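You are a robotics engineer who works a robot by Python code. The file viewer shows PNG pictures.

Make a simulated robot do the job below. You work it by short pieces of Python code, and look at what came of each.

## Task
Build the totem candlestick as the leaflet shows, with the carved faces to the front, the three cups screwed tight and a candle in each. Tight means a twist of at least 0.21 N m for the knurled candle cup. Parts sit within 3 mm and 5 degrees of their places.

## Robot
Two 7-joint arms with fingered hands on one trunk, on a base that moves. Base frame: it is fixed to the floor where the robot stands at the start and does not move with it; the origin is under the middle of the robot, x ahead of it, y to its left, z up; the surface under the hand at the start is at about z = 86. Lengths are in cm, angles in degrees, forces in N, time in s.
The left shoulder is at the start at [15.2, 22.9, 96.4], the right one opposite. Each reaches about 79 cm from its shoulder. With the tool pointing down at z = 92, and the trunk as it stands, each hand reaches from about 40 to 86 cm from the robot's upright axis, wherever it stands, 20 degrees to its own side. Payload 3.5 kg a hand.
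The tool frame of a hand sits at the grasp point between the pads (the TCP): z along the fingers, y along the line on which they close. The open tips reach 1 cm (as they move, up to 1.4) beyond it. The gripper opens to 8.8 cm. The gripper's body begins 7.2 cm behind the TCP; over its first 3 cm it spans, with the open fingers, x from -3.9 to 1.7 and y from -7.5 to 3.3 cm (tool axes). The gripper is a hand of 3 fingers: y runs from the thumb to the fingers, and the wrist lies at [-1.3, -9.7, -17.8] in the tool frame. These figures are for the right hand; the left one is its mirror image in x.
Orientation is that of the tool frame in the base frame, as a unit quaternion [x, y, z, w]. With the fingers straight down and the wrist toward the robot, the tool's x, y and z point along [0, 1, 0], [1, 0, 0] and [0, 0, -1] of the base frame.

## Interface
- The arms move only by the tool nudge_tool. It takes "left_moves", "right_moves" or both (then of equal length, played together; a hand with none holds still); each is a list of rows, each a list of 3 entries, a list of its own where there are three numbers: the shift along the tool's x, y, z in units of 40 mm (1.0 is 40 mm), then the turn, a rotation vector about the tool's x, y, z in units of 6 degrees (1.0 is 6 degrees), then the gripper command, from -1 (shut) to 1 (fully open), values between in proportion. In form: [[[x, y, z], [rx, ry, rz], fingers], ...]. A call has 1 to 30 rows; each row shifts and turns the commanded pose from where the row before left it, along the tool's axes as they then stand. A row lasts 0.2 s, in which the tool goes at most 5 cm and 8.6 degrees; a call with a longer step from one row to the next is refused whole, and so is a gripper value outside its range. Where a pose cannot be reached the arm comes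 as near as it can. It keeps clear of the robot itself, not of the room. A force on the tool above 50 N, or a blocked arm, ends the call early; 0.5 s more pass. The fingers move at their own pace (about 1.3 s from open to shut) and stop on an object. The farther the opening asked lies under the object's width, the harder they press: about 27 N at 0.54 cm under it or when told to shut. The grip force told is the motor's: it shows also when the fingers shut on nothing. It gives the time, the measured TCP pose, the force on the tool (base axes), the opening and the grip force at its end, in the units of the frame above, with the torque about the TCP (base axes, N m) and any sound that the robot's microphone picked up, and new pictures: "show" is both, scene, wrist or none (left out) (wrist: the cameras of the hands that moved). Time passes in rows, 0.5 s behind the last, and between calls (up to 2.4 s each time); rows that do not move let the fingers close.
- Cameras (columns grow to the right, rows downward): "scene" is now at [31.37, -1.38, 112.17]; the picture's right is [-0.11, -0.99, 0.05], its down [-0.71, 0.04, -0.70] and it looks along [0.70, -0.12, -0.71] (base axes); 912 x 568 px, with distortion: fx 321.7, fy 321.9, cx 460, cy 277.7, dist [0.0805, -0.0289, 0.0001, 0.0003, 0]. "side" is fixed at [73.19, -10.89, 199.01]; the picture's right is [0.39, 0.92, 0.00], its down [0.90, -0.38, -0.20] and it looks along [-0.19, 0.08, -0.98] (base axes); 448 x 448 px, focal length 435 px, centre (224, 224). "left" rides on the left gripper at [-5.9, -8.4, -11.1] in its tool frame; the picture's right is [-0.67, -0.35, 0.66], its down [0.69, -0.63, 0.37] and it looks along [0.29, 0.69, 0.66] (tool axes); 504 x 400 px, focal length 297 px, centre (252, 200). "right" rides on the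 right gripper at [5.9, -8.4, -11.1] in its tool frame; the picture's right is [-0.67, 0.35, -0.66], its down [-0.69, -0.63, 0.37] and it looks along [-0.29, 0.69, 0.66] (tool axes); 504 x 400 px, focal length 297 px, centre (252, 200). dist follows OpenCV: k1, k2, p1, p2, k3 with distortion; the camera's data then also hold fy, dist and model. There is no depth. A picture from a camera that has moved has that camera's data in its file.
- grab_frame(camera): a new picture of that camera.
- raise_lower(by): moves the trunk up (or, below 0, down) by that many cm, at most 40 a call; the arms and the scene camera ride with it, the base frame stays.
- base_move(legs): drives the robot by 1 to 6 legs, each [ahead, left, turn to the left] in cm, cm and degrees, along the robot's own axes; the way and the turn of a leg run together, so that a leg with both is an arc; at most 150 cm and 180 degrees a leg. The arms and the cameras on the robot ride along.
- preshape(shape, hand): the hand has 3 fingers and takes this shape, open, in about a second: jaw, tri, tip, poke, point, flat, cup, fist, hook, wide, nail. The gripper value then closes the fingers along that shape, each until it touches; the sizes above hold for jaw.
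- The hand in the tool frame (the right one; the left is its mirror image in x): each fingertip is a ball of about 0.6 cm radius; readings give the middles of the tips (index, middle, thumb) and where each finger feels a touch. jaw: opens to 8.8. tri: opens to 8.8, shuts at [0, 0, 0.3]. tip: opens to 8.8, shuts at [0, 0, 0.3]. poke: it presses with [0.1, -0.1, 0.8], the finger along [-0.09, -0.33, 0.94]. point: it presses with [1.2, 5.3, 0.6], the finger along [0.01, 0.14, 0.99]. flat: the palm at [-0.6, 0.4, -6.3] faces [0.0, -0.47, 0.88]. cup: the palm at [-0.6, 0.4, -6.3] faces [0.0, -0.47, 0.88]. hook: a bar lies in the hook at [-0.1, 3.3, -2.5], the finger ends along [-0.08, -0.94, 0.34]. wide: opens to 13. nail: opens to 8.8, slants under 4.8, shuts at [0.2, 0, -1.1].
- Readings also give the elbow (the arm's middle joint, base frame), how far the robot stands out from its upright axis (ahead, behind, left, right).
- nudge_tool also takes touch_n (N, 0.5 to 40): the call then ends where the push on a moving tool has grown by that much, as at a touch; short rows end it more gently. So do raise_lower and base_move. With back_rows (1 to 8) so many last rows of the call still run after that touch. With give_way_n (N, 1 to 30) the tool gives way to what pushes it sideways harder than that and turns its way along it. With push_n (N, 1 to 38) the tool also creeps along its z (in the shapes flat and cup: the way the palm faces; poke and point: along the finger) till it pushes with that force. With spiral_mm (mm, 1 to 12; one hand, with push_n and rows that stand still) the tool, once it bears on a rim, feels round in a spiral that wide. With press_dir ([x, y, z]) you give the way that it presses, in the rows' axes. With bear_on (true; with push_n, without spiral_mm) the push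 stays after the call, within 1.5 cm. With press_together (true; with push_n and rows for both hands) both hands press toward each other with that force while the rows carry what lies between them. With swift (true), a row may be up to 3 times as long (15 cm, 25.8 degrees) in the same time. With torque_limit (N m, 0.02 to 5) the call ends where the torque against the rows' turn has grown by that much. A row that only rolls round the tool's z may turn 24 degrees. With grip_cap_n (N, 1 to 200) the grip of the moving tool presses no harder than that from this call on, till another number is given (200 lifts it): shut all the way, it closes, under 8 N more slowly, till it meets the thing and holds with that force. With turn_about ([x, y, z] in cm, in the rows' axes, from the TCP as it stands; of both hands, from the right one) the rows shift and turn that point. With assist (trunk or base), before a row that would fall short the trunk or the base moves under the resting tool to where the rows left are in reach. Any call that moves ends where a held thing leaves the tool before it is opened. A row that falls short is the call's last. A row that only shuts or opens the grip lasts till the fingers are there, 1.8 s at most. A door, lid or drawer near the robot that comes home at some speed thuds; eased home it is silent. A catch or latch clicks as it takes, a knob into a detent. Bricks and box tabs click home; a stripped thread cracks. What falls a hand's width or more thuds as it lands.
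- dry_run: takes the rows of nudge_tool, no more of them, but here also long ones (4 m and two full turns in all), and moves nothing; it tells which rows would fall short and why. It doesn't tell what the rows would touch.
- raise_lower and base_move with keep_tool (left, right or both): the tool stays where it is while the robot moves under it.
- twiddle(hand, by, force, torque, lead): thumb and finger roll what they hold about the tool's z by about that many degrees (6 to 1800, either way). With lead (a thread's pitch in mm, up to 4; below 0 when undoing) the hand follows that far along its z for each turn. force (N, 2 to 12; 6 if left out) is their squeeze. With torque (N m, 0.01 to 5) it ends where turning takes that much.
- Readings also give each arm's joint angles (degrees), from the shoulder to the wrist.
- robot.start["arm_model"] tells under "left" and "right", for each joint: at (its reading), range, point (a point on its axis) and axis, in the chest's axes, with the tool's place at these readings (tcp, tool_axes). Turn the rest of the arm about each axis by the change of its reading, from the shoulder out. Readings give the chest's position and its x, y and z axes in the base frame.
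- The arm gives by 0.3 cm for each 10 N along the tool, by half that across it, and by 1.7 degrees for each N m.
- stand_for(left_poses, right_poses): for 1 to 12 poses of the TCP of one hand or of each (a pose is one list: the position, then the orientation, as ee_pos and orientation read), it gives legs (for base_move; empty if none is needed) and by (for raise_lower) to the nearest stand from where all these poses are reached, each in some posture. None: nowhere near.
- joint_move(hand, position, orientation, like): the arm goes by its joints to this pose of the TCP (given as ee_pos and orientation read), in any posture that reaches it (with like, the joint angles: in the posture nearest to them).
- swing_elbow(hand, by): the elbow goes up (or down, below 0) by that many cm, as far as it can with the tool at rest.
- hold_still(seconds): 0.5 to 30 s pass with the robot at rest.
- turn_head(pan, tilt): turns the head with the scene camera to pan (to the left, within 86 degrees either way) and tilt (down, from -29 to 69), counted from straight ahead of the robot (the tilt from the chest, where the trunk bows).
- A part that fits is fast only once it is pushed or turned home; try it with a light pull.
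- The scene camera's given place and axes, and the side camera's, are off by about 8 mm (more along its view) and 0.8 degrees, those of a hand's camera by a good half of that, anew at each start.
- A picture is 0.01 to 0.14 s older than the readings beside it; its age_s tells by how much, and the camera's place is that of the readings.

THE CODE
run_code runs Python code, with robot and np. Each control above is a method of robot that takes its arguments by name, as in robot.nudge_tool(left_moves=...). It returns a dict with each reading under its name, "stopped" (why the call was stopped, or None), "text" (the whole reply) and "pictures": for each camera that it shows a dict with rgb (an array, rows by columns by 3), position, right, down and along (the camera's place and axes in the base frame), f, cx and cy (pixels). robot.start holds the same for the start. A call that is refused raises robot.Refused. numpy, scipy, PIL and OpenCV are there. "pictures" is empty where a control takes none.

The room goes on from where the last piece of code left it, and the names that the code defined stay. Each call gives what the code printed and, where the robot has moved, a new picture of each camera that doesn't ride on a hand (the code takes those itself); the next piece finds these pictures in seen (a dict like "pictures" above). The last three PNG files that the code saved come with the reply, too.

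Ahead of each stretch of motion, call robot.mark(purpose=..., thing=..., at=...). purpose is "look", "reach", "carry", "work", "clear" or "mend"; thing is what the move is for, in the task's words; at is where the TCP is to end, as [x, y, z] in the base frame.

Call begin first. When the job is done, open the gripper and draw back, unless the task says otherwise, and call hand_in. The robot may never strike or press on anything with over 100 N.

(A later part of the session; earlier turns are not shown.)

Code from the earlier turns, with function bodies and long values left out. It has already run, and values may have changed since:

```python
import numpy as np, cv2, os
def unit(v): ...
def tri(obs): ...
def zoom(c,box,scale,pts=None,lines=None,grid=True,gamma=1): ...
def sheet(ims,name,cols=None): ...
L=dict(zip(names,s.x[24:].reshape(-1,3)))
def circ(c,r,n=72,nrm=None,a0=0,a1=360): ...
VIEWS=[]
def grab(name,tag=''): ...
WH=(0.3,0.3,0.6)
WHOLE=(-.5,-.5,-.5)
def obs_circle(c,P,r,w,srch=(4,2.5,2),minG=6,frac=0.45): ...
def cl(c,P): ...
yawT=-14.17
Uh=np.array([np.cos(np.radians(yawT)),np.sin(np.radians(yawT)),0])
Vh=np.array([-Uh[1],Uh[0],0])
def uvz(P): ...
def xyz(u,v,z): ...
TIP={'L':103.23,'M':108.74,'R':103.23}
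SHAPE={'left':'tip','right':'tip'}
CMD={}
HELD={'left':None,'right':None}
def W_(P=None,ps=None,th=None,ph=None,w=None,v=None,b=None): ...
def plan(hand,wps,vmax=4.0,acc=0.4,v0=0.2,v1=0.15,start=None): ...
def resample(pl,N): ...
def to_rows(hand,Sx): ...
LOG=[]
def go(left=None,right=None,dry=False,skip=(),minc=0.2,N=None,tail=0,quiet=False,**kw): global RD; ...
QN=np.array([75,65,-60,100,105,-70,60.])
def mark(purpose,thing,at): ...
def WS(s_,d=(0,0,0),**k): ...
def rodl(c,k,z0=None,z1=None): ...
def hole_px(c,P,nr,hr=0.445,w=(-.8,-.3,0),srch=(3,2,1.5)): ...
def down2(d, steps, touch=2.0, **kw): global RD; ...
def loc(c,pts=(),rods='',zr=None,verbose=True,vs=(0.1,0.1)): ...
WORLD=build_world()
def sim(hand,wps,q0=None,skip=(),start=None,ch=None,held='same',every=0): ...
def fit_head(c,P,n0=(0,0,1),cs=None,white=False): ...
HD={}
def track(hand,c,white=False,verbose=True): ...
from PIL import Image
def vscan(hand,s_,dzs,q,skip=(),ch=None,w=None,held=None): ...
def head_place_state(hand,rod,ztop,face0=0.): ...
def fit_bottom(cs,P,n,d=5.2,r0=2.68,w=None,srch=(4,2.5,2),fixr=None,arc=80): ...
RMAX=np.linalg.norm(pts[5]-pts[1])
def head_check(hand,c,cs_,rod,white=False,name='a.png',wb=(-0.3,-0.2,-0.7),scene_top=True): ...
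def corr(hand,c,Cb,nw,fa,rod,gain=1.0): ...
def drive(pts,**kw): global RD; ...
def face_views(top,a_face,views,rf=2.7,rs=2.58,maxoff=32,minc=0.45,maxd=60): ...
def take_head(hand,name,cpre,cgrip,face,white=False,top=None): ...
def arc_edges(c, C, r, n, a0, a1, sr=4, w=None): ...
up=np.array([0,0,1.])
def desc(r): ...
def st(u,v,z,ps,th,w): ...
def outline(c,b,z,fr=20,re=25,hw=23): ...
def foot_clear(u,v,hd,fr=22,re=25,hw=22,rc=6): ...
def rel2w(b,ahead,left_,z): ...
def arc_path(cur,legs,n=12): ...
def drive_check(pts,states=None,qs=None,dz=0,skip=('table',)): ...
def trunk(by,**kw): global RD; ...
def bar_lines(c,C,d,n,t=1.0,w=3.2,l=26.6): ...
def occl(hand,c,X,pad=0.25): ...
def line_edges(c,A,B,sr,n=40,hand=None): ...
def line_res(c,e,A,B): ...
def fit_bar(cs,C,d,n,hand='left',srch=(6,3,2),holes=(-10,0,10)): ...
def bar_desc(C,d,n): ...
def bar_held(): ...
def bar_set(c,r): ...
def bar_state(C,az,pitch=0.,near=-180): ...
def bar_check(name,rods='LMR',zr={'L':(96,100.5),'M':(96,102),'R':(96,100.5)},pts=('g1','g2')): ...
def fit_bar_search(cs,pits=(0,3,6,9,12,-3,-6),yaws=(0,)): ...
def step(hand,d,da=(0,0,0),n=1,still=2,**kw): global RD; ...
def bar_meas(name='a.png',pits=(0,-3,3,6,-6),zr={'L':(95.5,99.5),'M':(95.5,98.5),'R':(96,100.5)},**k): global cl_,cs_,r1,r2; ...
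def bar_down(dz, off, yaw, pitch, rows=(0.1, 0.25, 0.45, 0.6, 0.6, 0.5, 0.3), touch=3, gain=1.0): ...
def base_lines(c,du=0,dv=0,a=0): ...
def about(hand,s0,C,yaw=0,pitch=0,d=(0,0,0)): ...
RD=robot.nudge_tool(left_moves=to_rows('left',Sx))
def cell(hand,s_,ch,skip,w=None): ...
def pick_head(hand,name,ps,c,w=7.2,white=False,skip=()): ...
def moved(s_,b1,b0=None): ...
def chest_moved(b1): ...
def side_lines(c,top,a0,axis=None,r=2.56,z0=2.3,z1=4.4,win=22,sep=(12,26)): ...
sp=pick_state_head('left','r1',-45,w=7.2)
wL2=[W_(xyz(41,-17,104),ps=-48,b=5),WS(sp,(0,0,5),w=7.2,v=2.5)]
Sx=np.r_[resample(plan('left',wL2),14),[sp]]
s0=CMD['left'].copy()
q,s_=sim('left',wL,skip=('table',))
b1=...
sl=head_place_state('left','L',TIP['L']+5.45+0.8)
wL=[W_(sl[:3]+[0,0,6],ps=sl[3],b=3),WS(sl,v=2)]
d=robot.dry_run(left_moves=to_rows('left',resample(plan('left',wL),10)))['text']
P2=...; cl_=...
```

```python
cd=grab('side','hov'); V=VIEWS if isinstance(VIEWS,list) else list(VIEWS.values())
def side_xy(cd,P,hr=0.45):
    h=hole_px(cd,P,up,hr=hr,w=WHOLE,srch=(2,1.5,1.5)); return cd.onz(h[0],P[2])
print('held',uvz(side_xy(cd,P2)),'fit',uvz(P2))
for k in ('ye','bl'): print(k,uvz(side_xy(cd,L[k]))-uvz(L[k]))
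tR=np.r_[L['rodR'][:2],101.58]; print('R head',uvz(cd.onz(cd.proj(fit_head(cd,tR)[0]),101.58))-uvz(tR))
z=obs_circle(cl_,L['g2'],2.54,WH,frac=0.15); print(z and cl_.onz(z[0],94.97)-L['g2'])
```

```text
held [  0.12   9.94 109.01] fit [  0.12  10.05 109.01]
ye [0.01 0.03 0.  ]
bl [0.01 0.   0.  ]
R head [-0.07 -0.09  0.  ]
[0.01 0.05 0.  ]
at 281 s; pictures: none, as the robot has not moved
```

```python
nw=unit(up-np.radians(0.1)*Uh-np.radians(0.4)*Vh); Cb=np.r_[(L['rodL']+0.14*Uh+0.07*Vh)[:2],P2[2]-5.45]
d=corr('left',cl_,Cb,nw,0.3,'L'); d[2]=-2.2
down2({'left':tuple(d)},[0.1,0.15,0.2,0.25,0.3,0.35,0.4,0.45],touch=2.5)
cl_=grab('left','hov'); cs_=grab('scene','hov')
loc(cs_,('ye','d1','d2'),'LM',{'L':(96.5,99),'M':(96.5,101)})
P2,C,fa=head_check('left',cl_,cs_,'L',wb=None,name='b.png'); print(side_lines(cs_,P2,-90,None,2.56,win=12))
```

```text
left fix [ 0.14  0.04 -0.13 -0.03  0.2   0.  ]
corr [-0.14 -0.01  0.   -0.3  -0.15 -0.38]
t 282.2 stop: stopped in row 6 (left hand): the force on the tool changed by as much as was asked; the commanded pose now lies on the row's line, as far along as the tool got
left z 106.31 dev [-0.    0.    0.    0.   -0.22  0.02] F [0.7, 0.4, -0.6] T [0.02, 0.03, 0.0] w 4.79 gf 12.3
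   left_touch : [[-0.48, 2.71, 0.29], [0.79, 2.6, 0.33], [0.0, -2.72, 0.28]]
scene hov dv [-0.16  0.09  0.    0.03  0.05  0.01] n 26 rms 0.45
left r1 top [ -0.13  10.06 108.52] tilt uv [-1.06  0.42] fit 0.12 83 slip [ 0.04 -0.04  0.02] spin (np.float64(0.25), 0.8, 13630) face 0.3
  wrist-only bottom off [-0.02  0.02]
  two-view top off [-0.17  0.  ] z 108.41189606767345 [0.53 1.07] 0.25 136
  bottom rim off [-0.12 -0.02] 2.784 0.36 46 gap 0.05
mid -94.0 sep 20 depth -0.38 view -62
at 282 s; pictures: scene, side, b.png
```

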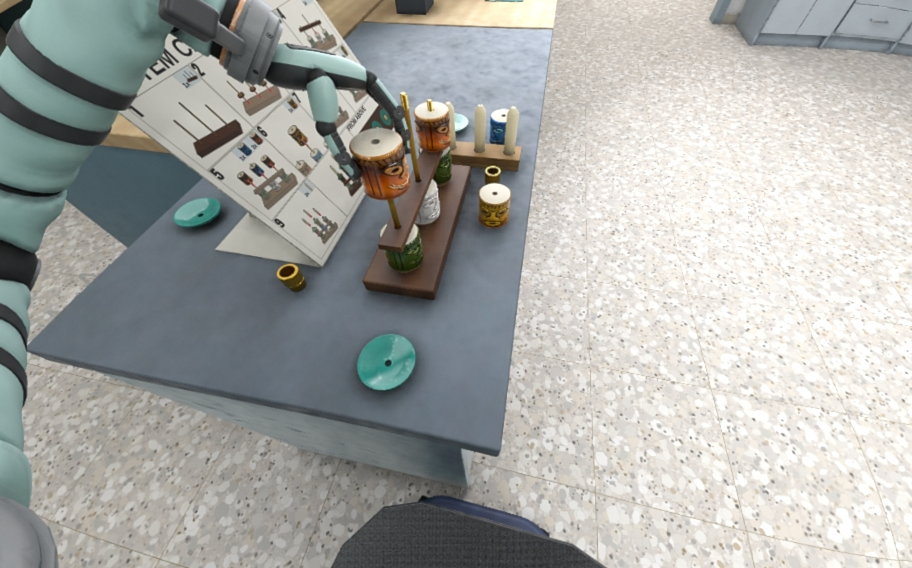

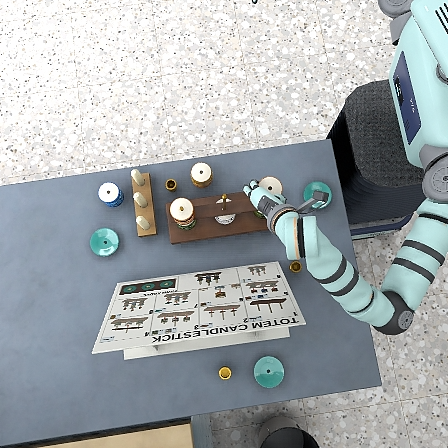

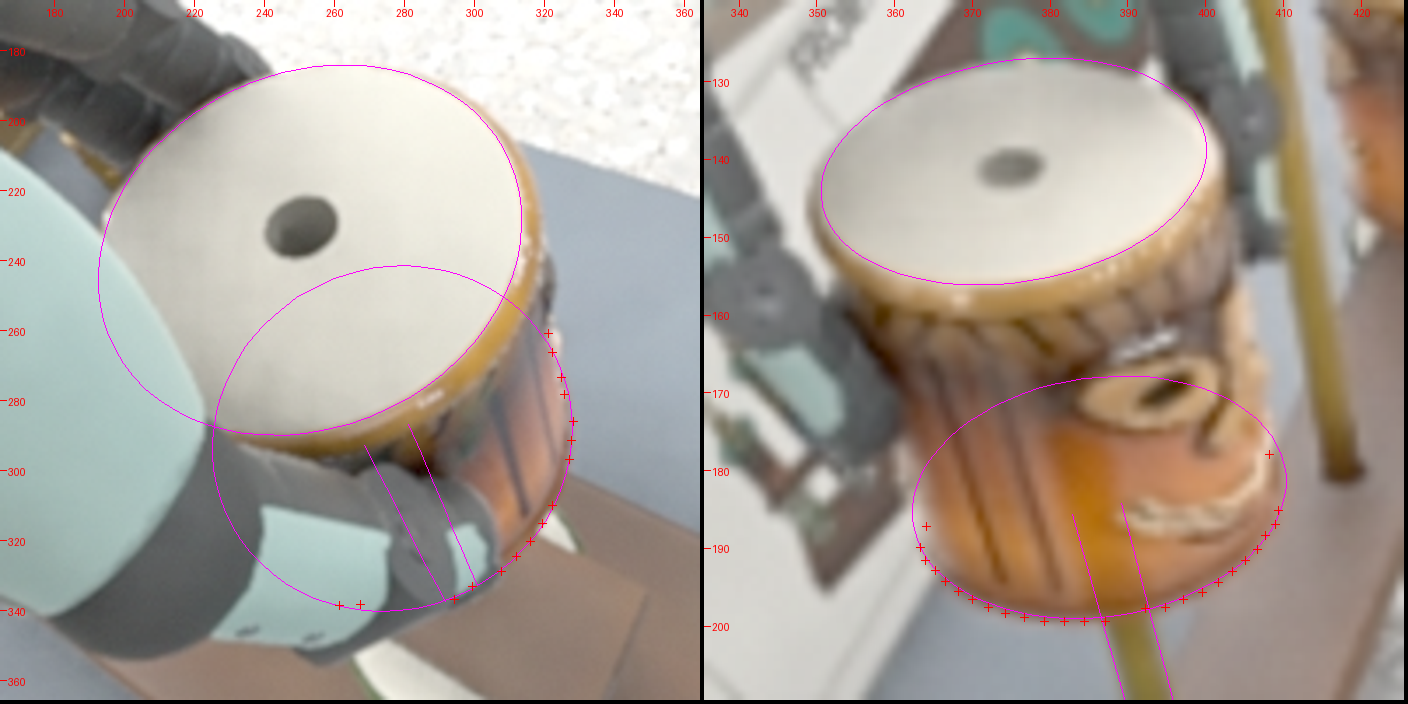

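```python
cd=grab('side','hov')
z=obs_circle(cl_,L['g2'],2.54,WH,frac=0.15); e_=cl_.onz(z[0],94.97)-L['g2']; print('wrist bias uv',e_@Uh,e_@Vh)
print('side top',uvz(side_xy(cd,P2)))
hs=hole_px(cs_,P2,up,w=WHOLE); hw=hole_px(cl_,P2,up,w=WHOLE); hd=hole_px(cd,P2,up,w=WHOLE,srch=(2,1.5,1.5))
print('scene+side',uvz(tri([(cs_,hs[0]),(cd,hd[0])])),'scene+wrist',uvz(tri([(cs_,hs[0]),(cl_,hw[0])])),'scene at z',[uvz(cs_.onz(hs[0],z_)).round(2) for z_ in (108.4,108.45,108.5)])
for d_ in (5.1,5.25):
    C,r,e,n,EE=fit_bottom([cs_],P2,up,d_,r0=2.7,w=None,arc=80,fixr=3); print(d_,uvz(C)-uvz(L['rodL']),r,e,n)
```

```text
wrist bias uv -0.053071147234086895 -0.013675374768421688
side top [ -0.13  10.   108.41]
scene+side [ -0.13  10.01 108.39] scene+wrist [ -0.15  10.03 108.43] scene at z [array([ -0.13,  10.03, 108.4 ]), array([ -0.17,  10.1 , 108.45]), array([ -0.21,  10.18, 108.5 ])]
5.1 [-0.25  0.26 13.81] 2.722 0.08 47
5.25 [-0.16  0.08 13.66] 2.736 0.11 47
at 282 s; pictures: none, as the robot has not moved
```

```python
import inspect
robot.mark(purpose='carry',thing='red head',at=list(map(float,CMD['left'][:3]+np.r_[0.11*Uh[:2]-0.03*Vh[:2],-1.7])))
d=0.11*Uh-0.03*Vh
step('left',(d[0],d[1],0.08),n=1,still=1)
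c=grab('left'); cs_=grab('scene')
P2,C,fa=head_check('left',c,cs_,'L')
```

```text
t 283.0 None F uvz [ 0.39 -0.31 -1.6 ] uvz [  0.34   9.8  106.54] [-125.53   28.23   -0.19] w 4.79
left r1 top [  0.02  10.12 108.65] tilt uv [-0.28  0.14] fit 0.12 78 slip [ 0.07 -0.03  0.01] spin (np.float64(-0.25), 0.79, 13659) face -0.3
  wrist-only bottom off [0.05 0.12]
  two-view top off [0.05 0.15] z 108.6827918490529 [-0.19 -0.23] 0.24 123
  bottom rim off [0.12 0.2 ] 2.732 0.23 60 gap 0.33
at 283 s; pictures: scene, side, a.png
```

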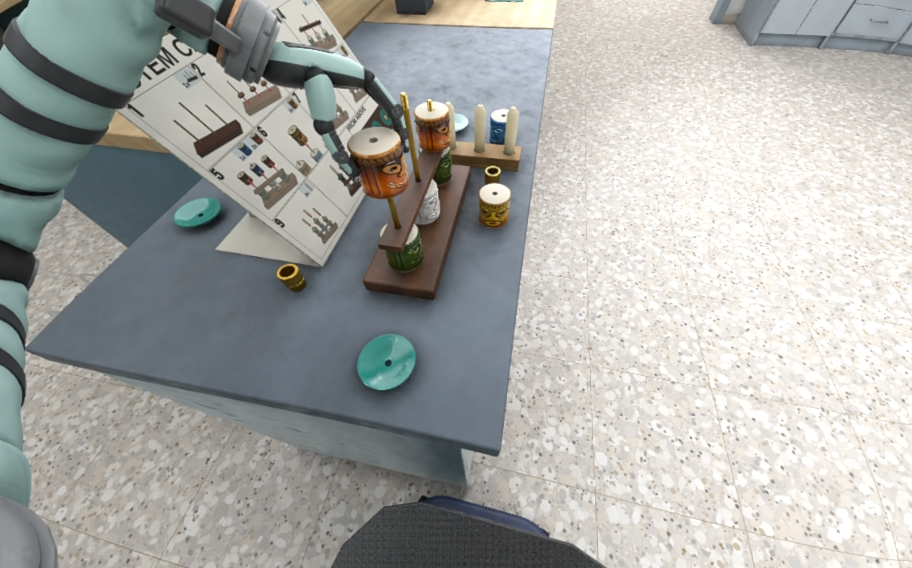

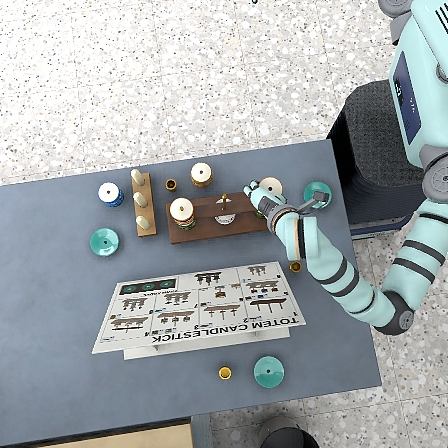

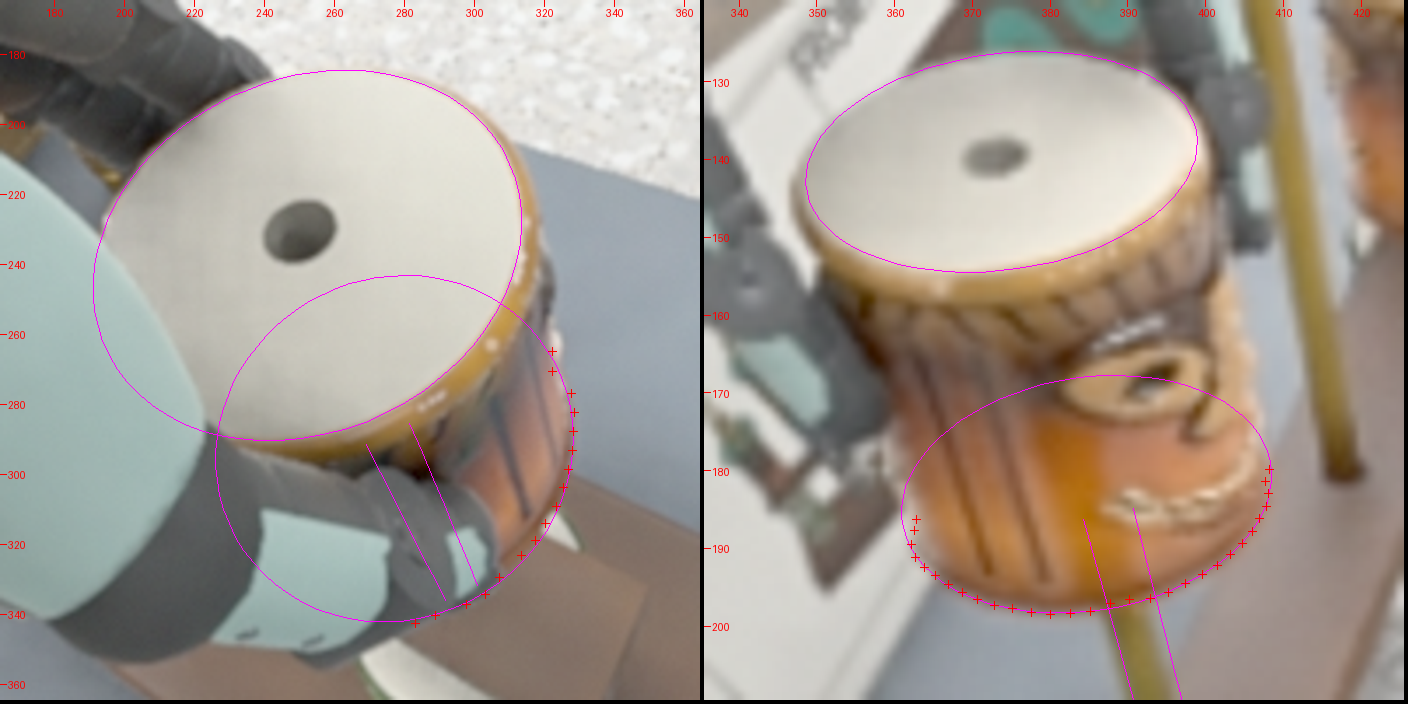

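```python
d=-0.05*Uh-0.13*Vh
down2({'left':(d[0],d[1],-1.9)},[0.03,0.07,0.2,0.3,0.4,0.45,0.45],touch=2.5)
c=grab('left'); cs_=grab('scene')
P2,C,fa=head_check('left',c,cs_,'L')
```

```text
t 284.7 stop: None
left z 104.65 dev [-0.06 -0.02  0.16  0.16 -0.14  0.01] F [0.7, 1.5, 0.2] T [0.02, -0.01, -0.01] w 4.79 gf 11.9
   left_touch : [[-0.58, 2.59, 0.27], [0.74, 2.66, 0.41], [0.05, -2.83, 0.35]]
left r1 top [ -0.04  10.03 106.88] tilt uv [-0.39 -0.03] fit 0.13 86 slip [ 0.06 -0.03  0.01] spin (np.float64(0.0), 0.77, 13672) face -0.1
  wrist-only bottom off [0.01 0.04]
  two-view top off [0.   0.07] z 106.939745937349 [-0.2  -0.44] 0.22 141
  bottom rim off [-0.03  0.1 ] 2.725 0.13 60 gap -1.42
at 285 s; pictures: scene, side, a.png
```

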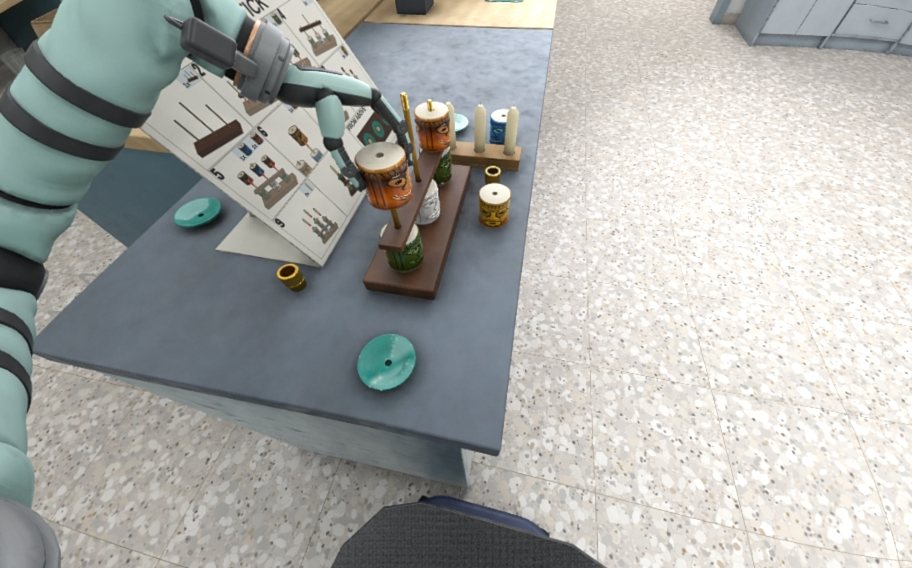

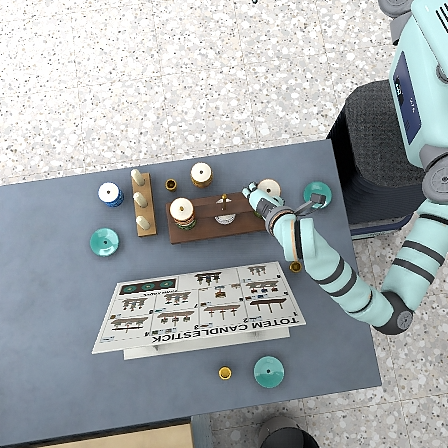

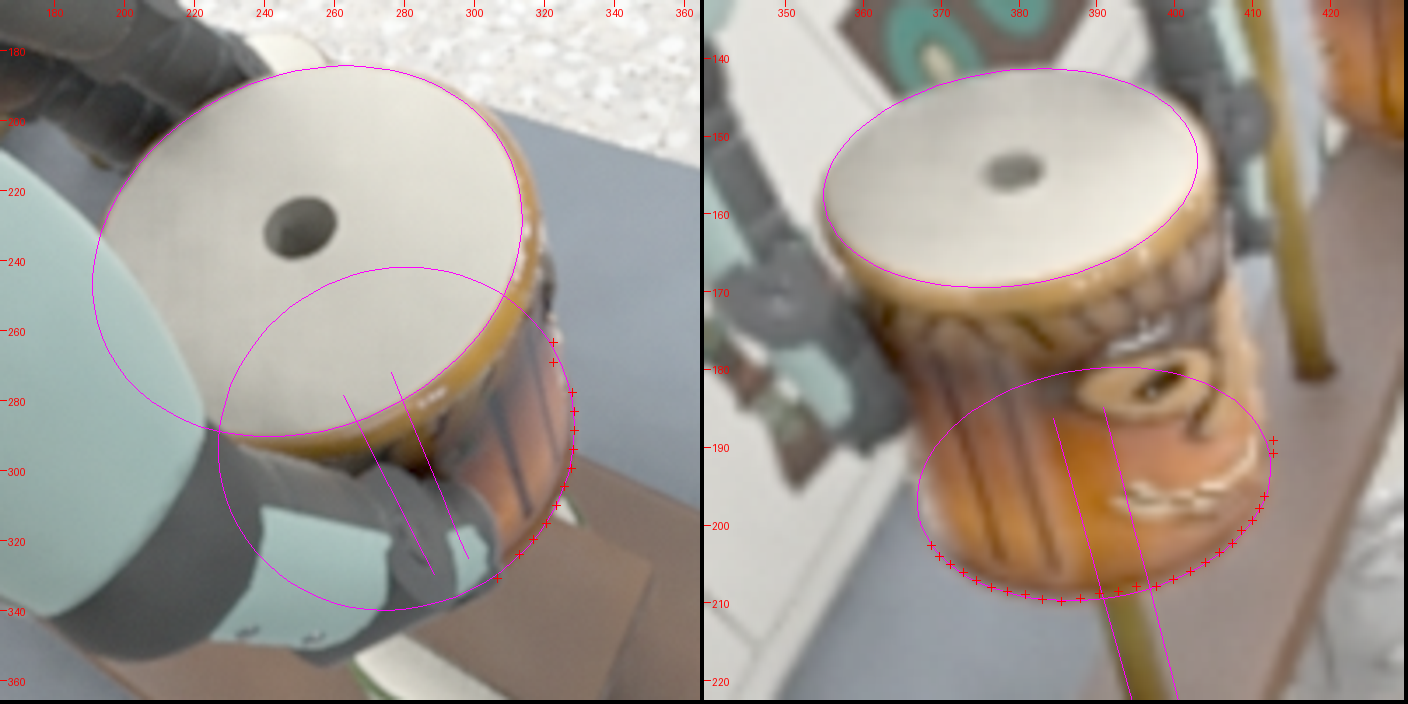

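```python
dz=101.52-106.9
print(vscan('left',CMD['left'].copy(),[0,-2,-4,dz],RD['left_joint angles'],skip=('rodL','hL','bar','wL')))
```

```text
("e0.0 mg33(j5) q[53, 65, -18, 110, 124, -87, 46] elb[30, 32, 102] [(4.3, 'leaf', 40), (4.5, 'rodM', 29), (5.9, 'hM', 23)]", array([ 53.09,  65.43, -17.94, 109.51, 123.79, -87.17,  46.24]))
at 285 s; pictures: none, as the robot has not moved
```

```python
robot.mark(purpose='carry',thing='red head',at=list(map(float,CMD['left'][:3]+[0,0,-5.45])))
down2({'left':(0,0,-5.5)},[0.6,1,1,1,0.8,0.5,0.3,0.15,0.15],touch=4.5)
c=grab('left'); cs_=grab('scene')
P,nw,fa=track('left',c)
top=np.r_[L['rodL'][:2],P[2]]
print(side_lines(cs_,top,-90,None,2.56,win=12))
print(side_lines(c,top,-90,None,2.56,win=12))
u=cs_.proj(top-[0,0,3]); u2=c.proj(top-[0,0,3])
sheet([zoom(c,(u2[0]-110,u2[1]-110,u2[0]+110,u2[1]+110),3,gamma=0.7),zoom(cs_,(u[0]-55,u[1]-55,u[0]+55,u[1]+55),6,gamma=0.7)],'a.png')
```

```text
t 285.6 stop: stopped in row 2 (left hand): the force on the tool changed by as much as was asked; the commanded pose now lies on the row's line, as far along as the tool got
left z 104.63 dev [ 0.05  0.    0.    0.1  -0.21  0.04] F [0.1, 0.5, -1.3] T [0.03, -0.04, -0.01] w 4.78 gf 12.0
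   left_touch : [[-0.53, 2.53, 0.38], [0.78, 2.55, 0.39], [0.12, -2.83, 0.35]]
left r1 top [ -0.04  10.02 106.66] tilt uv [-0.06 -0.11] fit 0.12 85 slip [ 0.07 -0.04  0.03] spin (np.float64(-0.75), 0.8, 13648) face -0.8
mid -92.5 sep 18 depth -0.36 view -62
mid -87.0 sep 22 depth -0.20 view -126
at 286 s; pictures: scene, side, a.png
```

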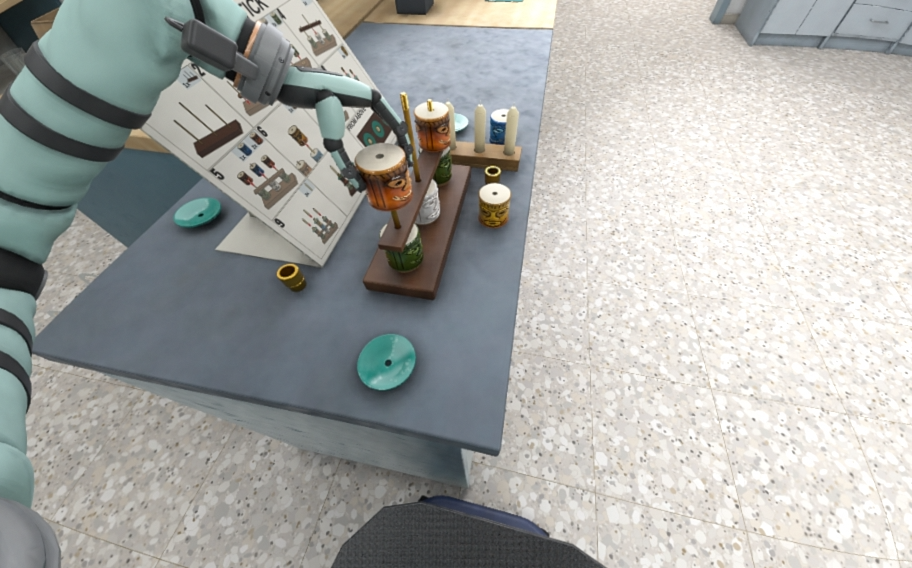

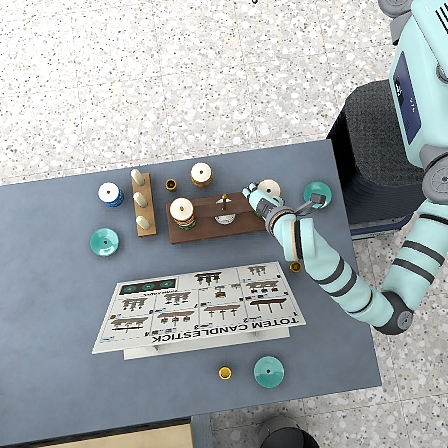

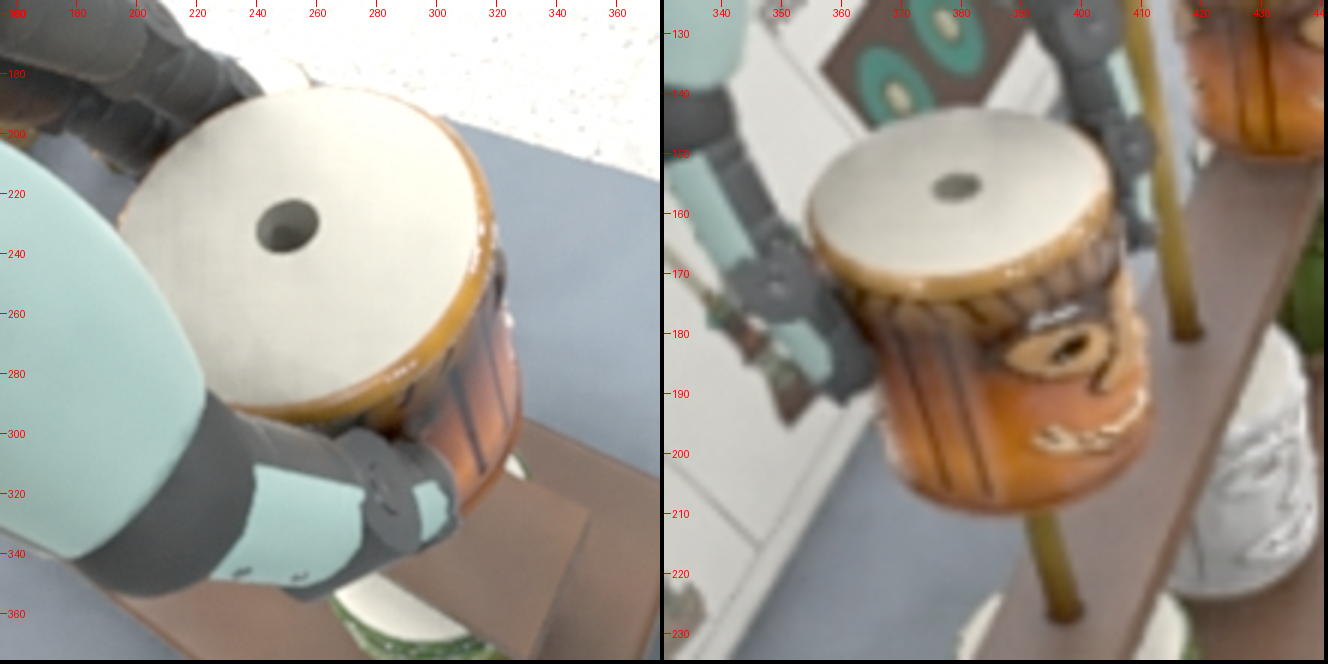

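```python
print(LOG[-1][:900])
down2({'left':(0,0,-5.25)},[0.3,0.4,0.6,0.8,0.9,0.8,0.6,0.4,0.25,0.2],touch=5.5)
c=grab('left'); cs_=grab('scene')
P,nw,fa=track('left',c)
```

```text
clock: 285.6
left_ee_pos: [53.66, 7.81, 104.63]
left_orientation: [0.879, -0.408, -0.222, -0.102]
left_wrist_force: [0.1, 0.5, -1.3]
left_wrist_torque: [0.03, -0.04, -0.01]
left_gripper_width: 4.78
left_gripper_force: 12.0
left_shape: jaw
left_fingertips: [[-0.43, 3.03, 0.27], [0.93, 2.84, 0.4], [0.02, -3.16, 0.32]]
left_touch: [[-0.53, 2.53, 0.38], [0.78, 2.55, 0.39], [0.12, -2.83, 0.35]]
left_joint angles: [61.3, 69.2, -18.5, 108.3, 130.9, -91.1, 51.2]
left_elbow: [87.85, 21.05, 105.74]
right_ee_pos: [12.66, 26.68, 111.86]
right_orientation: [0.962, -0.101, 0.254, 0.027]
right_wrist_force: [0.4, -0.1, -0.4]
right_wrist_torque: [0.01, -0.04, 0.01]
right_gripper_width: 7.67
right_gripper_force: 0.1
right_shape: jaw
right_fingertips: [[0.56, 4.41, 0.32], [-0.83, 4.38, 0.32], [-0.02, -4.38, 0.27]]
right_joint angles: [62.7, 127.1, -30.9, 127.7, 146.8, -52.2, 50.2]
right_elbow: [-0.84, 66.7
t 288.4 stop: None
left z 99.59 dev [-0.09  0.01  0.21  0.   -0.22  0.02] F [1.0, 3.2, -0.7] T [0.0, -0.04, -0.02] w 4.79 gf 12.3
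   left_touch : [[-0.45, 2.61, 0.31], [0.78, 2.49, 0.41], [-0.03, -2.79, 0.35]]
left r1 top [ -0.18   9.86 101.49] tilt uv [0.28 0.69] fit 0.18 67 slip [ 0.04 -0.07  0.08] spin (np.float64(-1.0), 0.8, 13681) face -1.2
at 288 s; pictures: scene, side
```

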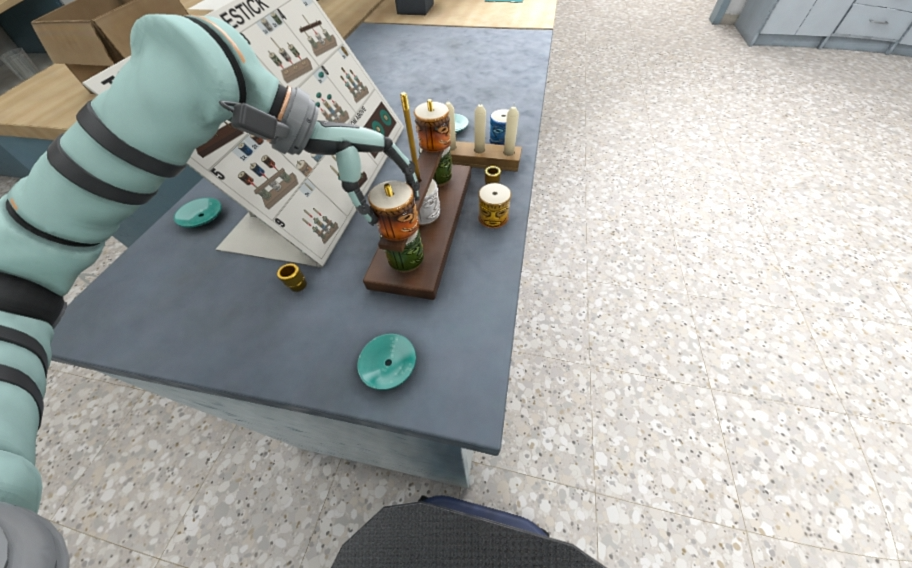

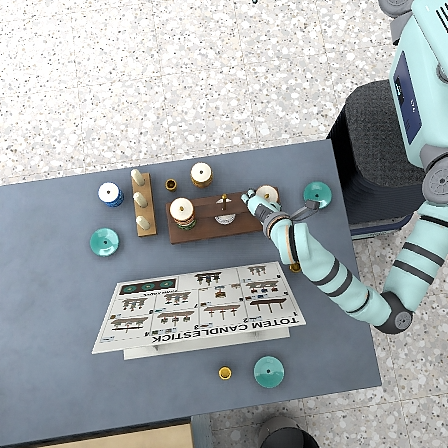

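```python
top=np.r_[L['rodL'][:2],101.55]
print(side_lines(cs_,top,-90,None,2.56,win=12))
print(side_lines(c,top,-90,None,2.56,win=12))
P2,n2,e,n=fit_head(c,P,nw,cs=[c,cs_]); print(uvz(P2),np.degrees([n2@Uh,n2@Vh]),e,n)
u=cs_.proj(top-[0,0,3]); u2=c.proj(top-[0,0,3])
sheet([zoom(c,(u2[0]-110,u2[1]-110,u2[0]+110,u2[1]+110),3,gamma=0.7,lines=[cl(c,circ(top,2.545))]+rodl(c,'L',101.5)),zoom(cs_,(u[0]-55,u[1]-55,u[0]+55,u[1]+55),6,gamma=0.7,lines=[cl(cs_,circ(top,2.545))]+rodl(cs_,'L',101.5)+rodl(cs_,'M',96))],'a.png')
```

```text
mid -92.0 sep 19 depth -0.34 view -62
mid -90.0 sep 19 depth -0.50 view -127
[ -0.06   9.94 101.7 ] [-1.52  0.1 ] 0.4 102
at 288 s; pictures: a.png
```

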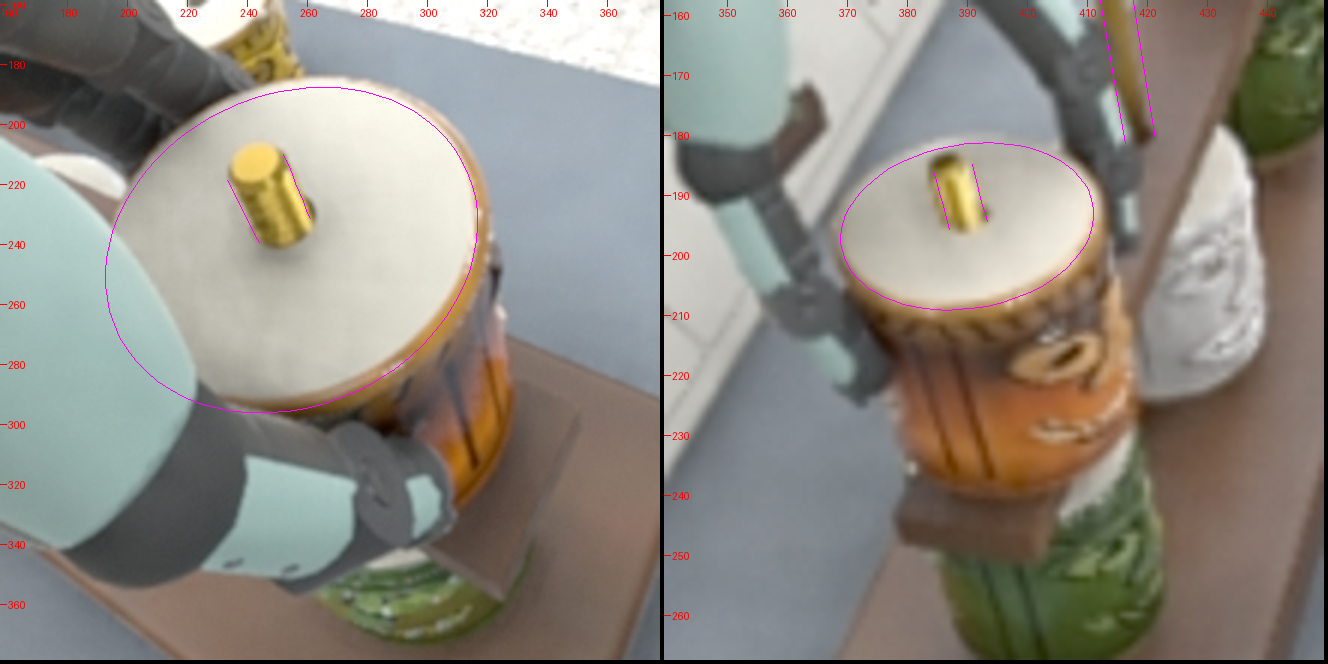

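```python
print({k:(np.round(uvz(v),2) if hasattr(v,'shape') and v.shape==(3,) else v) for k,v in L.items()})
print(WORLD.keys()); print(WORLD['hR2'],WORLD['d3'],WORLD['c3'])
print(yawT,QN,RMAX,SHAPE,HELD)
```

```text
{'w1': array([-10.36,  14.36,  86.7 ]), 'w2': array([  7.3 , -24.78,  86.64]), 'g1': array([  0.08, -10.02,  94.97]), 'g2': array([ 0.03, 10.01, 94.97]), 'wh': array([-11.82,  22.56,  91.6 ]), 'ye': array([-11.46,  -4.41,  91.6 ]), 'bl': array([ -9.72, -28.73,  91.6 ]), 'd1': array([-1.91, 25.31, 87.51]), 'd2': array([  2.22, -32.07,  87.51]), 'bar0': array([22.8 , 21.63, 87.11]), 'bar1': array([32.8 , 21.56, 87.11]), 'bar2': array([42.79, 21.49, 87.11]), 'c1': array([ -9.97, -12.77,  89.76]), 'c2': array([16.18, 15.76, 89.8 ]), 'rLt': array([ -0.34,   9.74, 103.47]), 'rMt': array([ -0.36,  -0.22, 108.79]), 'rRt': array([ -0.28, -10.13, 103.15]), 'rLb': array([-0.43,  9.87, 89.74]), 'rMb': array([-0.39, -0.05, 89.59]), 'rRb': array([-0.5 , -9.92, 89.56]), 'lfBL': array([13.85, 11.89, 86.68]), 'lfBR': array([ 13.35, -29.94,  86.68]), 'lfTR': array([ 28.44, -30.27, 112.51]), 'w3': array([22.52, 27.75, 86.7 ]), 'r1': array([ 38.43, -22.71,  91.6 ]), 'r2': array([ 40.19, -13.44,  91.6 ]), 'd3': array([40.59,  4.9 , 87.51]), 'c3': array([37.98, -5.81, 90.5 ]), 'rodL': array([-0.01,  9.99, 89.5 ]), 'rodM': array([ 0. ,  0. , 89.5]), 'rodR': array([ 0.01, -9.99, 89.5 ]), 'w2old': array([  7.97, -21.69,  86.7 ]), 'p0': array([15.71, -5.45, 90.21]), 'p1': array([ 23.83,   9.55, 103.86]), 'p2': array([ 23.71,   2.41, 103.77]), 'p3': array([ 22.33,   2.  , 101.4 ]), 'p4': array([ 14.48, -28.03,  88.78]), 'p5': array([ 16.53, -28.03,  92.38]), 'p6': array([14.67, -9.43, 88.48]), 'p7': array([ 22.12,  -8.02, 101.34]), 'p8': array([ 24.67,  -1.79, 105.59]), 'p9': array([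 22.09, -18.92, 101.57]), 'p10': array([14.81, -3.55, 88.64]), 'p11': array([ 24.3 ,  -6.45, 105.09]), 'p12': array([ 23.99, -16.61, 104.81]), 'p13': array([20.95,  8.36, 98.87]), 'p14': array([ 21.64, -28.24, 101.08]), 'p15': array([ 24.35, -11.95, 105.31]), 'p16': array([ 21.17, -13.42,  99.83]), 'p17': array([ 20.81, -22.42,  99.48]), 'p18': array([ 20.53, -25.99,  99.13]), 'p19': array([ 24.43, -27.08, 105.9 ]), 'p20': array([ 19.72, -15.  ,  97.38]), 'p21': array([19.69, -3.99, 97.02]), 'p22': array([ 24.9 , -21.44, 106.54]), 'p23': array([20.99, -3.51, 99.32]), 'p24': array([ 19.46, -23.24,  97.18]), 'p25': array([ 25.27, -24.09, 107.26]), 'p26': array([ 23.21, -27.81, 103.82]), 'p27': array([ 24.81, -14.38, 106.18]), 'p28': array([ 17.88, -18.73,  94.29]), 'p29': array([ 23.95, -23.17, 104.96]), 'p30': array([16.87, -6.55, 92.23]), 'p31': array([ 23.39, -20.7 , 103.88]), 'p32': array([18.02, 10.37, 94.74]), 'p33': array([ 18.65, -26.73,  95.91]), 'p34': array([ 19.03, -11.34,  96.09]), 'p35': array([15.26,  6.95, 89.11]), 'p36': array([ 17.87, -21.9 ,  94.37]), 'p37': array([18.67, -7.24, 95.35]), 'p38': array([19.36,  0.52, 96.35]), 'p39': array([ 15.64, -21.64,  90.54]), 'p40': array([ 15.59, -26.23,  90.54]), 'p41': array([18.11,  0.37, 94.19]), 'p42': array([16.91,  7.59, 91.91]), 'w3h': array([22.22, 27.67, 86.64]), 'w1b': array([-7.96,  8.64, 86.7 ]), 'w1c': array([-8.83,  0.86, 86.7 ])}
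dict_keys(['table', 'base', 'rodL', 'rodM', 'rodR', 'ye', 'bl', 'd1', 'd2', 'd3', 'c1', 'c2', 'c3', 'rack', 'k1', 'k2', 'k3', 'leaf', 'foot', 'strut-21', 'strut3', 'wick1', 'wick2', 'wick3', 'wL', 'wR', 'wM', 'hR', 'hL', 'hM', 'bar', 'hR2'])
('cyl', array([ 48.65, -11.26]), 2.75, 95.9, 101.6) ('cyl', array([91.62, -6.76]), 3.7, 86.12, 87.9) ('cyl', array([ 86.49, -16.5 ]), 1.5, 86.12, 90.3)
-14.17 [ 75.  65. -60. 100. 105. -70.  60.] 58.96035039878656 {'left': 'jaw', 'right': 'jaw'} {'left': array([[ 1.  , -0.05, -2.59,  0.4 ],
       [ 0.62, -1.42, -2.36,  0.4 ],
       [-0.38, -2.26, -1.78,  0.4 ],
       [-1.63, -2.26, -1.06,  0.4 ],
       [-2.63, -1.41, -0.49,  0.4 ],
       [-3.01, -0.05, -0.27,  0.4 ],
       [-2.63,  1.31, -0.49,  0.4 ],
       [-1.63,  2.16, -1.07,  0.4 ],
       [-0.38,  2.15, -1.79,  0.4 ],
       [ 0.62,  1.31, -2.37,  0.4 ],
       [ 1.45, -0.05, -1.81,  0.4 ],
       [ 1.07, -1.41, -1.58,  0.4 ],
       [ 0.07, -2.26, -1.  ,  0.4 ],
       [-1.18, -2.26, -0.28,  0.4 ],
       [-2.18, -1.41,  0.29,  0.4 ],
       [-2.56, -0.05,  0.51,  0.4 ],
       [-2.18,  1.32,  0.29,  0.4 ],
       [-1.18,  2.16, -0.29,  0.4 ],
       [ 0.07,  2.16, -1.01,  0.4 ],
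       [ 1.07,  1.31, -1.59,  0.4 ],
       [ 1.9 , -0.05, -1.03,  0.4 ],
       [ 1.52, -1.41, -0.8 ,  0.4 ],
       [ 0.52, -2.26, -0.22,  0.4 ],
       [-0.73, -2.25,  0.49,  0.4 ],
       [-1.73, -1.41,  1.07,  0.4 ],
       [-2.11, -0.05,  1.29,  0.4 ],
       [-1.73,  1.32,  1.07,  0.4 ],
       [-0.73,  2.16,  0.49,  0.4 ],
       [ 0.52,  2.16, -0.23,  0.4 ],
       [ 1.52,  1.31, -0.81,  0.4 ],
       [ 2.35, -0.05, -0.25,  0.4 ],
       [ 1.97, -1.41, -0.02,  0.4 ],
       [ 0.97, -2.25,  0.56,  0.4 ],
       [-0.28, -2.25,  1.27,  0.4 ],
       [-1.28, -1.41,  1.85,  0.4 ],
       [-1.66, -0.05,  2.07,  0.4 ],
       [-1.28,  1.32,  1.85,  0.4 ],
       [-0.28,  2.16,  1.27,  0.4 ],
       [ 0.97,  2.16,  0.55,  0.4 ],
       [ 1.97,  1.31, -0.03,  0.4 ],
       [ 2.8 , -0.05,  0.53,  0.4 ],
       [ 2.42, -1.41,  0.76,  0.4 ],
       [ 1.42, -2.25,  1.34,  0.4 ],
       [ 0.17, -2.25,  2.05,  0.4 ],
       [-0.83, -1.41,  2.63,  0.4 ],
       [-1.21, -0.04,  2.85,  0.4 ],
       [-0.83,  1.32,  2.63,  0.4 ],
       [ 0.17,  2.16,  2.05,  0.4 ],
       [ 1.42,  2.16,  1.33,  0.4 ],
       [ 2.42,  1.32,  0.75,  0.4 ],
       [ 3.25, -0.05,  1.31,  0.4 ],
       [ 2.87, -1.41,  1.54,  0.4 ],
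       [ 1.87, -2.25,  2.12,  0.4 ],
       [ 0.62, -2.25,  2.83,  0.4 ],
       [-0.38, -1.41,  3.41,  0.4 ],
       [-0.76, -0.04,  3.63,  0.4 ],
       [-0.38,  1.32,  3.41,  0.4 ],
       [ 0.62,  2.16,  2.83,  0.4 ],
       [ 1.87,  2.16,  2.11,  0.4 ],
       [ 2.87,  1.32,  1.53,  0.4 ]]), 'right': None}
at 288 s; pictures: none, as the robot has not moved
```

```python
print(len(VIEWS), type(VIEWS))
cand=[]
it=VIEWS.items() if isinstance(VIEWS,dict) else enumerate(VIEWS)
for i,c_ in it:
    if not hasattr(c_,'proj'): continue
    for n in ('d1','d2','d3','c1','c2','c3'):
        P=L[n]; v=P-c_.p; 
        try: u=c_.proj(P)
        except Exception: continue
        H_,W__=c_.rgb.shape[:2]
        if v@c_.R[:,2]>0 and 30<u[0]<W__-30 and 30<u[1]<H_-30:
            cand.append((n,round(np.linalg.norm(v),1),round(np.degrees(np.arcsin(-v[2]/np.linalg.norm(v)))),i))
for n in ('d1','d2','d3','c1','c2','c3'):
    a=sorted([x for x in cand if x[0]==n],key=lambda x:x[1]); print(a[:6]); print('   low', sorted([x for x in cand if x[0]==n],key=lambda x:x[2])[:5])
```

```text
214 <class 'list'>
[('d1', np.float64(19.2), 46, 122), ('d1', np.float64(19.3), 46, 123), ('d1', np.float64(24.5), 54, 120), ('d1', np.float64(30.0), 56, 64), ('d1', np.float64(33.4), 27, 63), ('d1', np.float64(33.5), 27, 62)]
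   low [('d1', np.float64(33.5), 27, 62), ('d1', np.float64(33.4), 27, 63), ('d1', np.float64(34.1), 29, 65), ('d1', np.float64(36.0), 34, 61), ('d1', np.float64(41.6), 36, 0)]
[('d2', np.float64(32.2), 25, 69), ('d2', np.float64(33.2), 34, 110), ('d2', np.float64(34.7), 18, 72), ('d2', np.float64(34.8), 17, 73), ('d2', np.float64(35.5), 21, 71), ('d2', np.float64(35.5), 39, 108)]
   low [('d2', np.float64(51.6), 9, 54), ('d2', np.float64(52.0), 11, 55), ('d2', np.float64(52.0), 11, 56), ('d2', np.float64(52.2), 14, 53), ('d2', np.float64(34.8), 17, 73)]
[('d3', np.float64(31.5), 18, 136), ('d3', np.float64(31.5), 18, 138), ('d3', np.float64(31.8), 19, 134), ('d3', np.float64(32.9), 24, 140), ('d3', np.float64(32.9), 24, 143), ('d3', np.float64(37.1), 33, 133)]
   low [('d3', np.float64(50.9), 15, 41), ('d3', np.float64(51.0), 15, 43), ('d3', np.float64(31.5), 18, 136), ('d3', np.float64(31.5), 18, 138), ('d3', np.float64(53.8), 19, 14)]
[('c1', np.float64(13.1), 39, 72), ('c1', np.float64(13.2), 38, 73), ('c1', np.float64(13.4), 78, 89), ('c1', np.float64(14.0), 55, 69), ('c1', np.float64(14.6), 44, 71), ('c1', np.float64(17.7), 82, 91)]
   low [('c1', np.float64(30.3), 14, 55), ('c1', np.float64(30.3), 14, 56), ('c1', np.float64(30.8), 19, 53), ('c1', np.float64(30.8), 22, 99), ('c1', np.float64(45.8), 23, 120)]
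[('c2', np.float64(18.7), 37, 107), ('c2', np.float64(18.8), 37, 104), ('c2', np.float64(22.1), 47, 101), ('c2', np.float64(24.9), 46, 133), ('c2', np.float64(27.6), 22, 41), ('c2', np.float64(27.6), 22, 43)]
   low [('c2', np.float64(27.6), 22, 41), ('c2', np.float64(27.6), 22, 43), ('c2', np.float64(38.8), 27, 120), ('c2', np.float64(45.4), 29, 0), ('c2', np.float64(43.0), 32, 64)]
[('c3', np.float64(38.7), 10, 136), ('c3', np.float64(38.7), 10, 138), ('c3', np.float64(38.8), 11, 134), ('c3', np.float64(39.5), 15, 140), ('c3', np.float64(39.5), 15, 143), ('c3', np.float64(42.9), 71, 187)]
   low [('c3', np.float64(38.7), 10, 136), ('c3', np.float64(38.7), 10, 138), ('c3', np.float64(57.0), 11, 69), ('c3', np.float64(38.8), 11, 134), ('c3', np.float64(39.5), 15, 140)]
at 288 s; pictures: none, as the robot has not moved
```

```python
def zz(i,n,R=5,sz=450,dz=0):
    c_=VIEWS[i]; P=L[n]+[0,0,dz]; u=c_.proj(P); m=int(R*300/np.linalg.norm(P-c_.p)); return zoom(c_,(u[0]-m,u[1]-m,u[0]+m,u[1]+m),sz/2/m,gamma=0.7)
sheet([zz(122,'d1'),zz(63,'d1'),zz(72,'d2')],'a.png')
sheet([zz(136,'d3'),zz(53,'d2'),zz(140,'d3')],'b.png')
sheet([zz(72,'c1',3,dz=-1.8),zz(89,'c1',3,dz=-1),zz(55,'c1',3,dz=-1.8)],'c.png')
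```

```text
at 288 s; pictures: a.png, b.png, c.png
```

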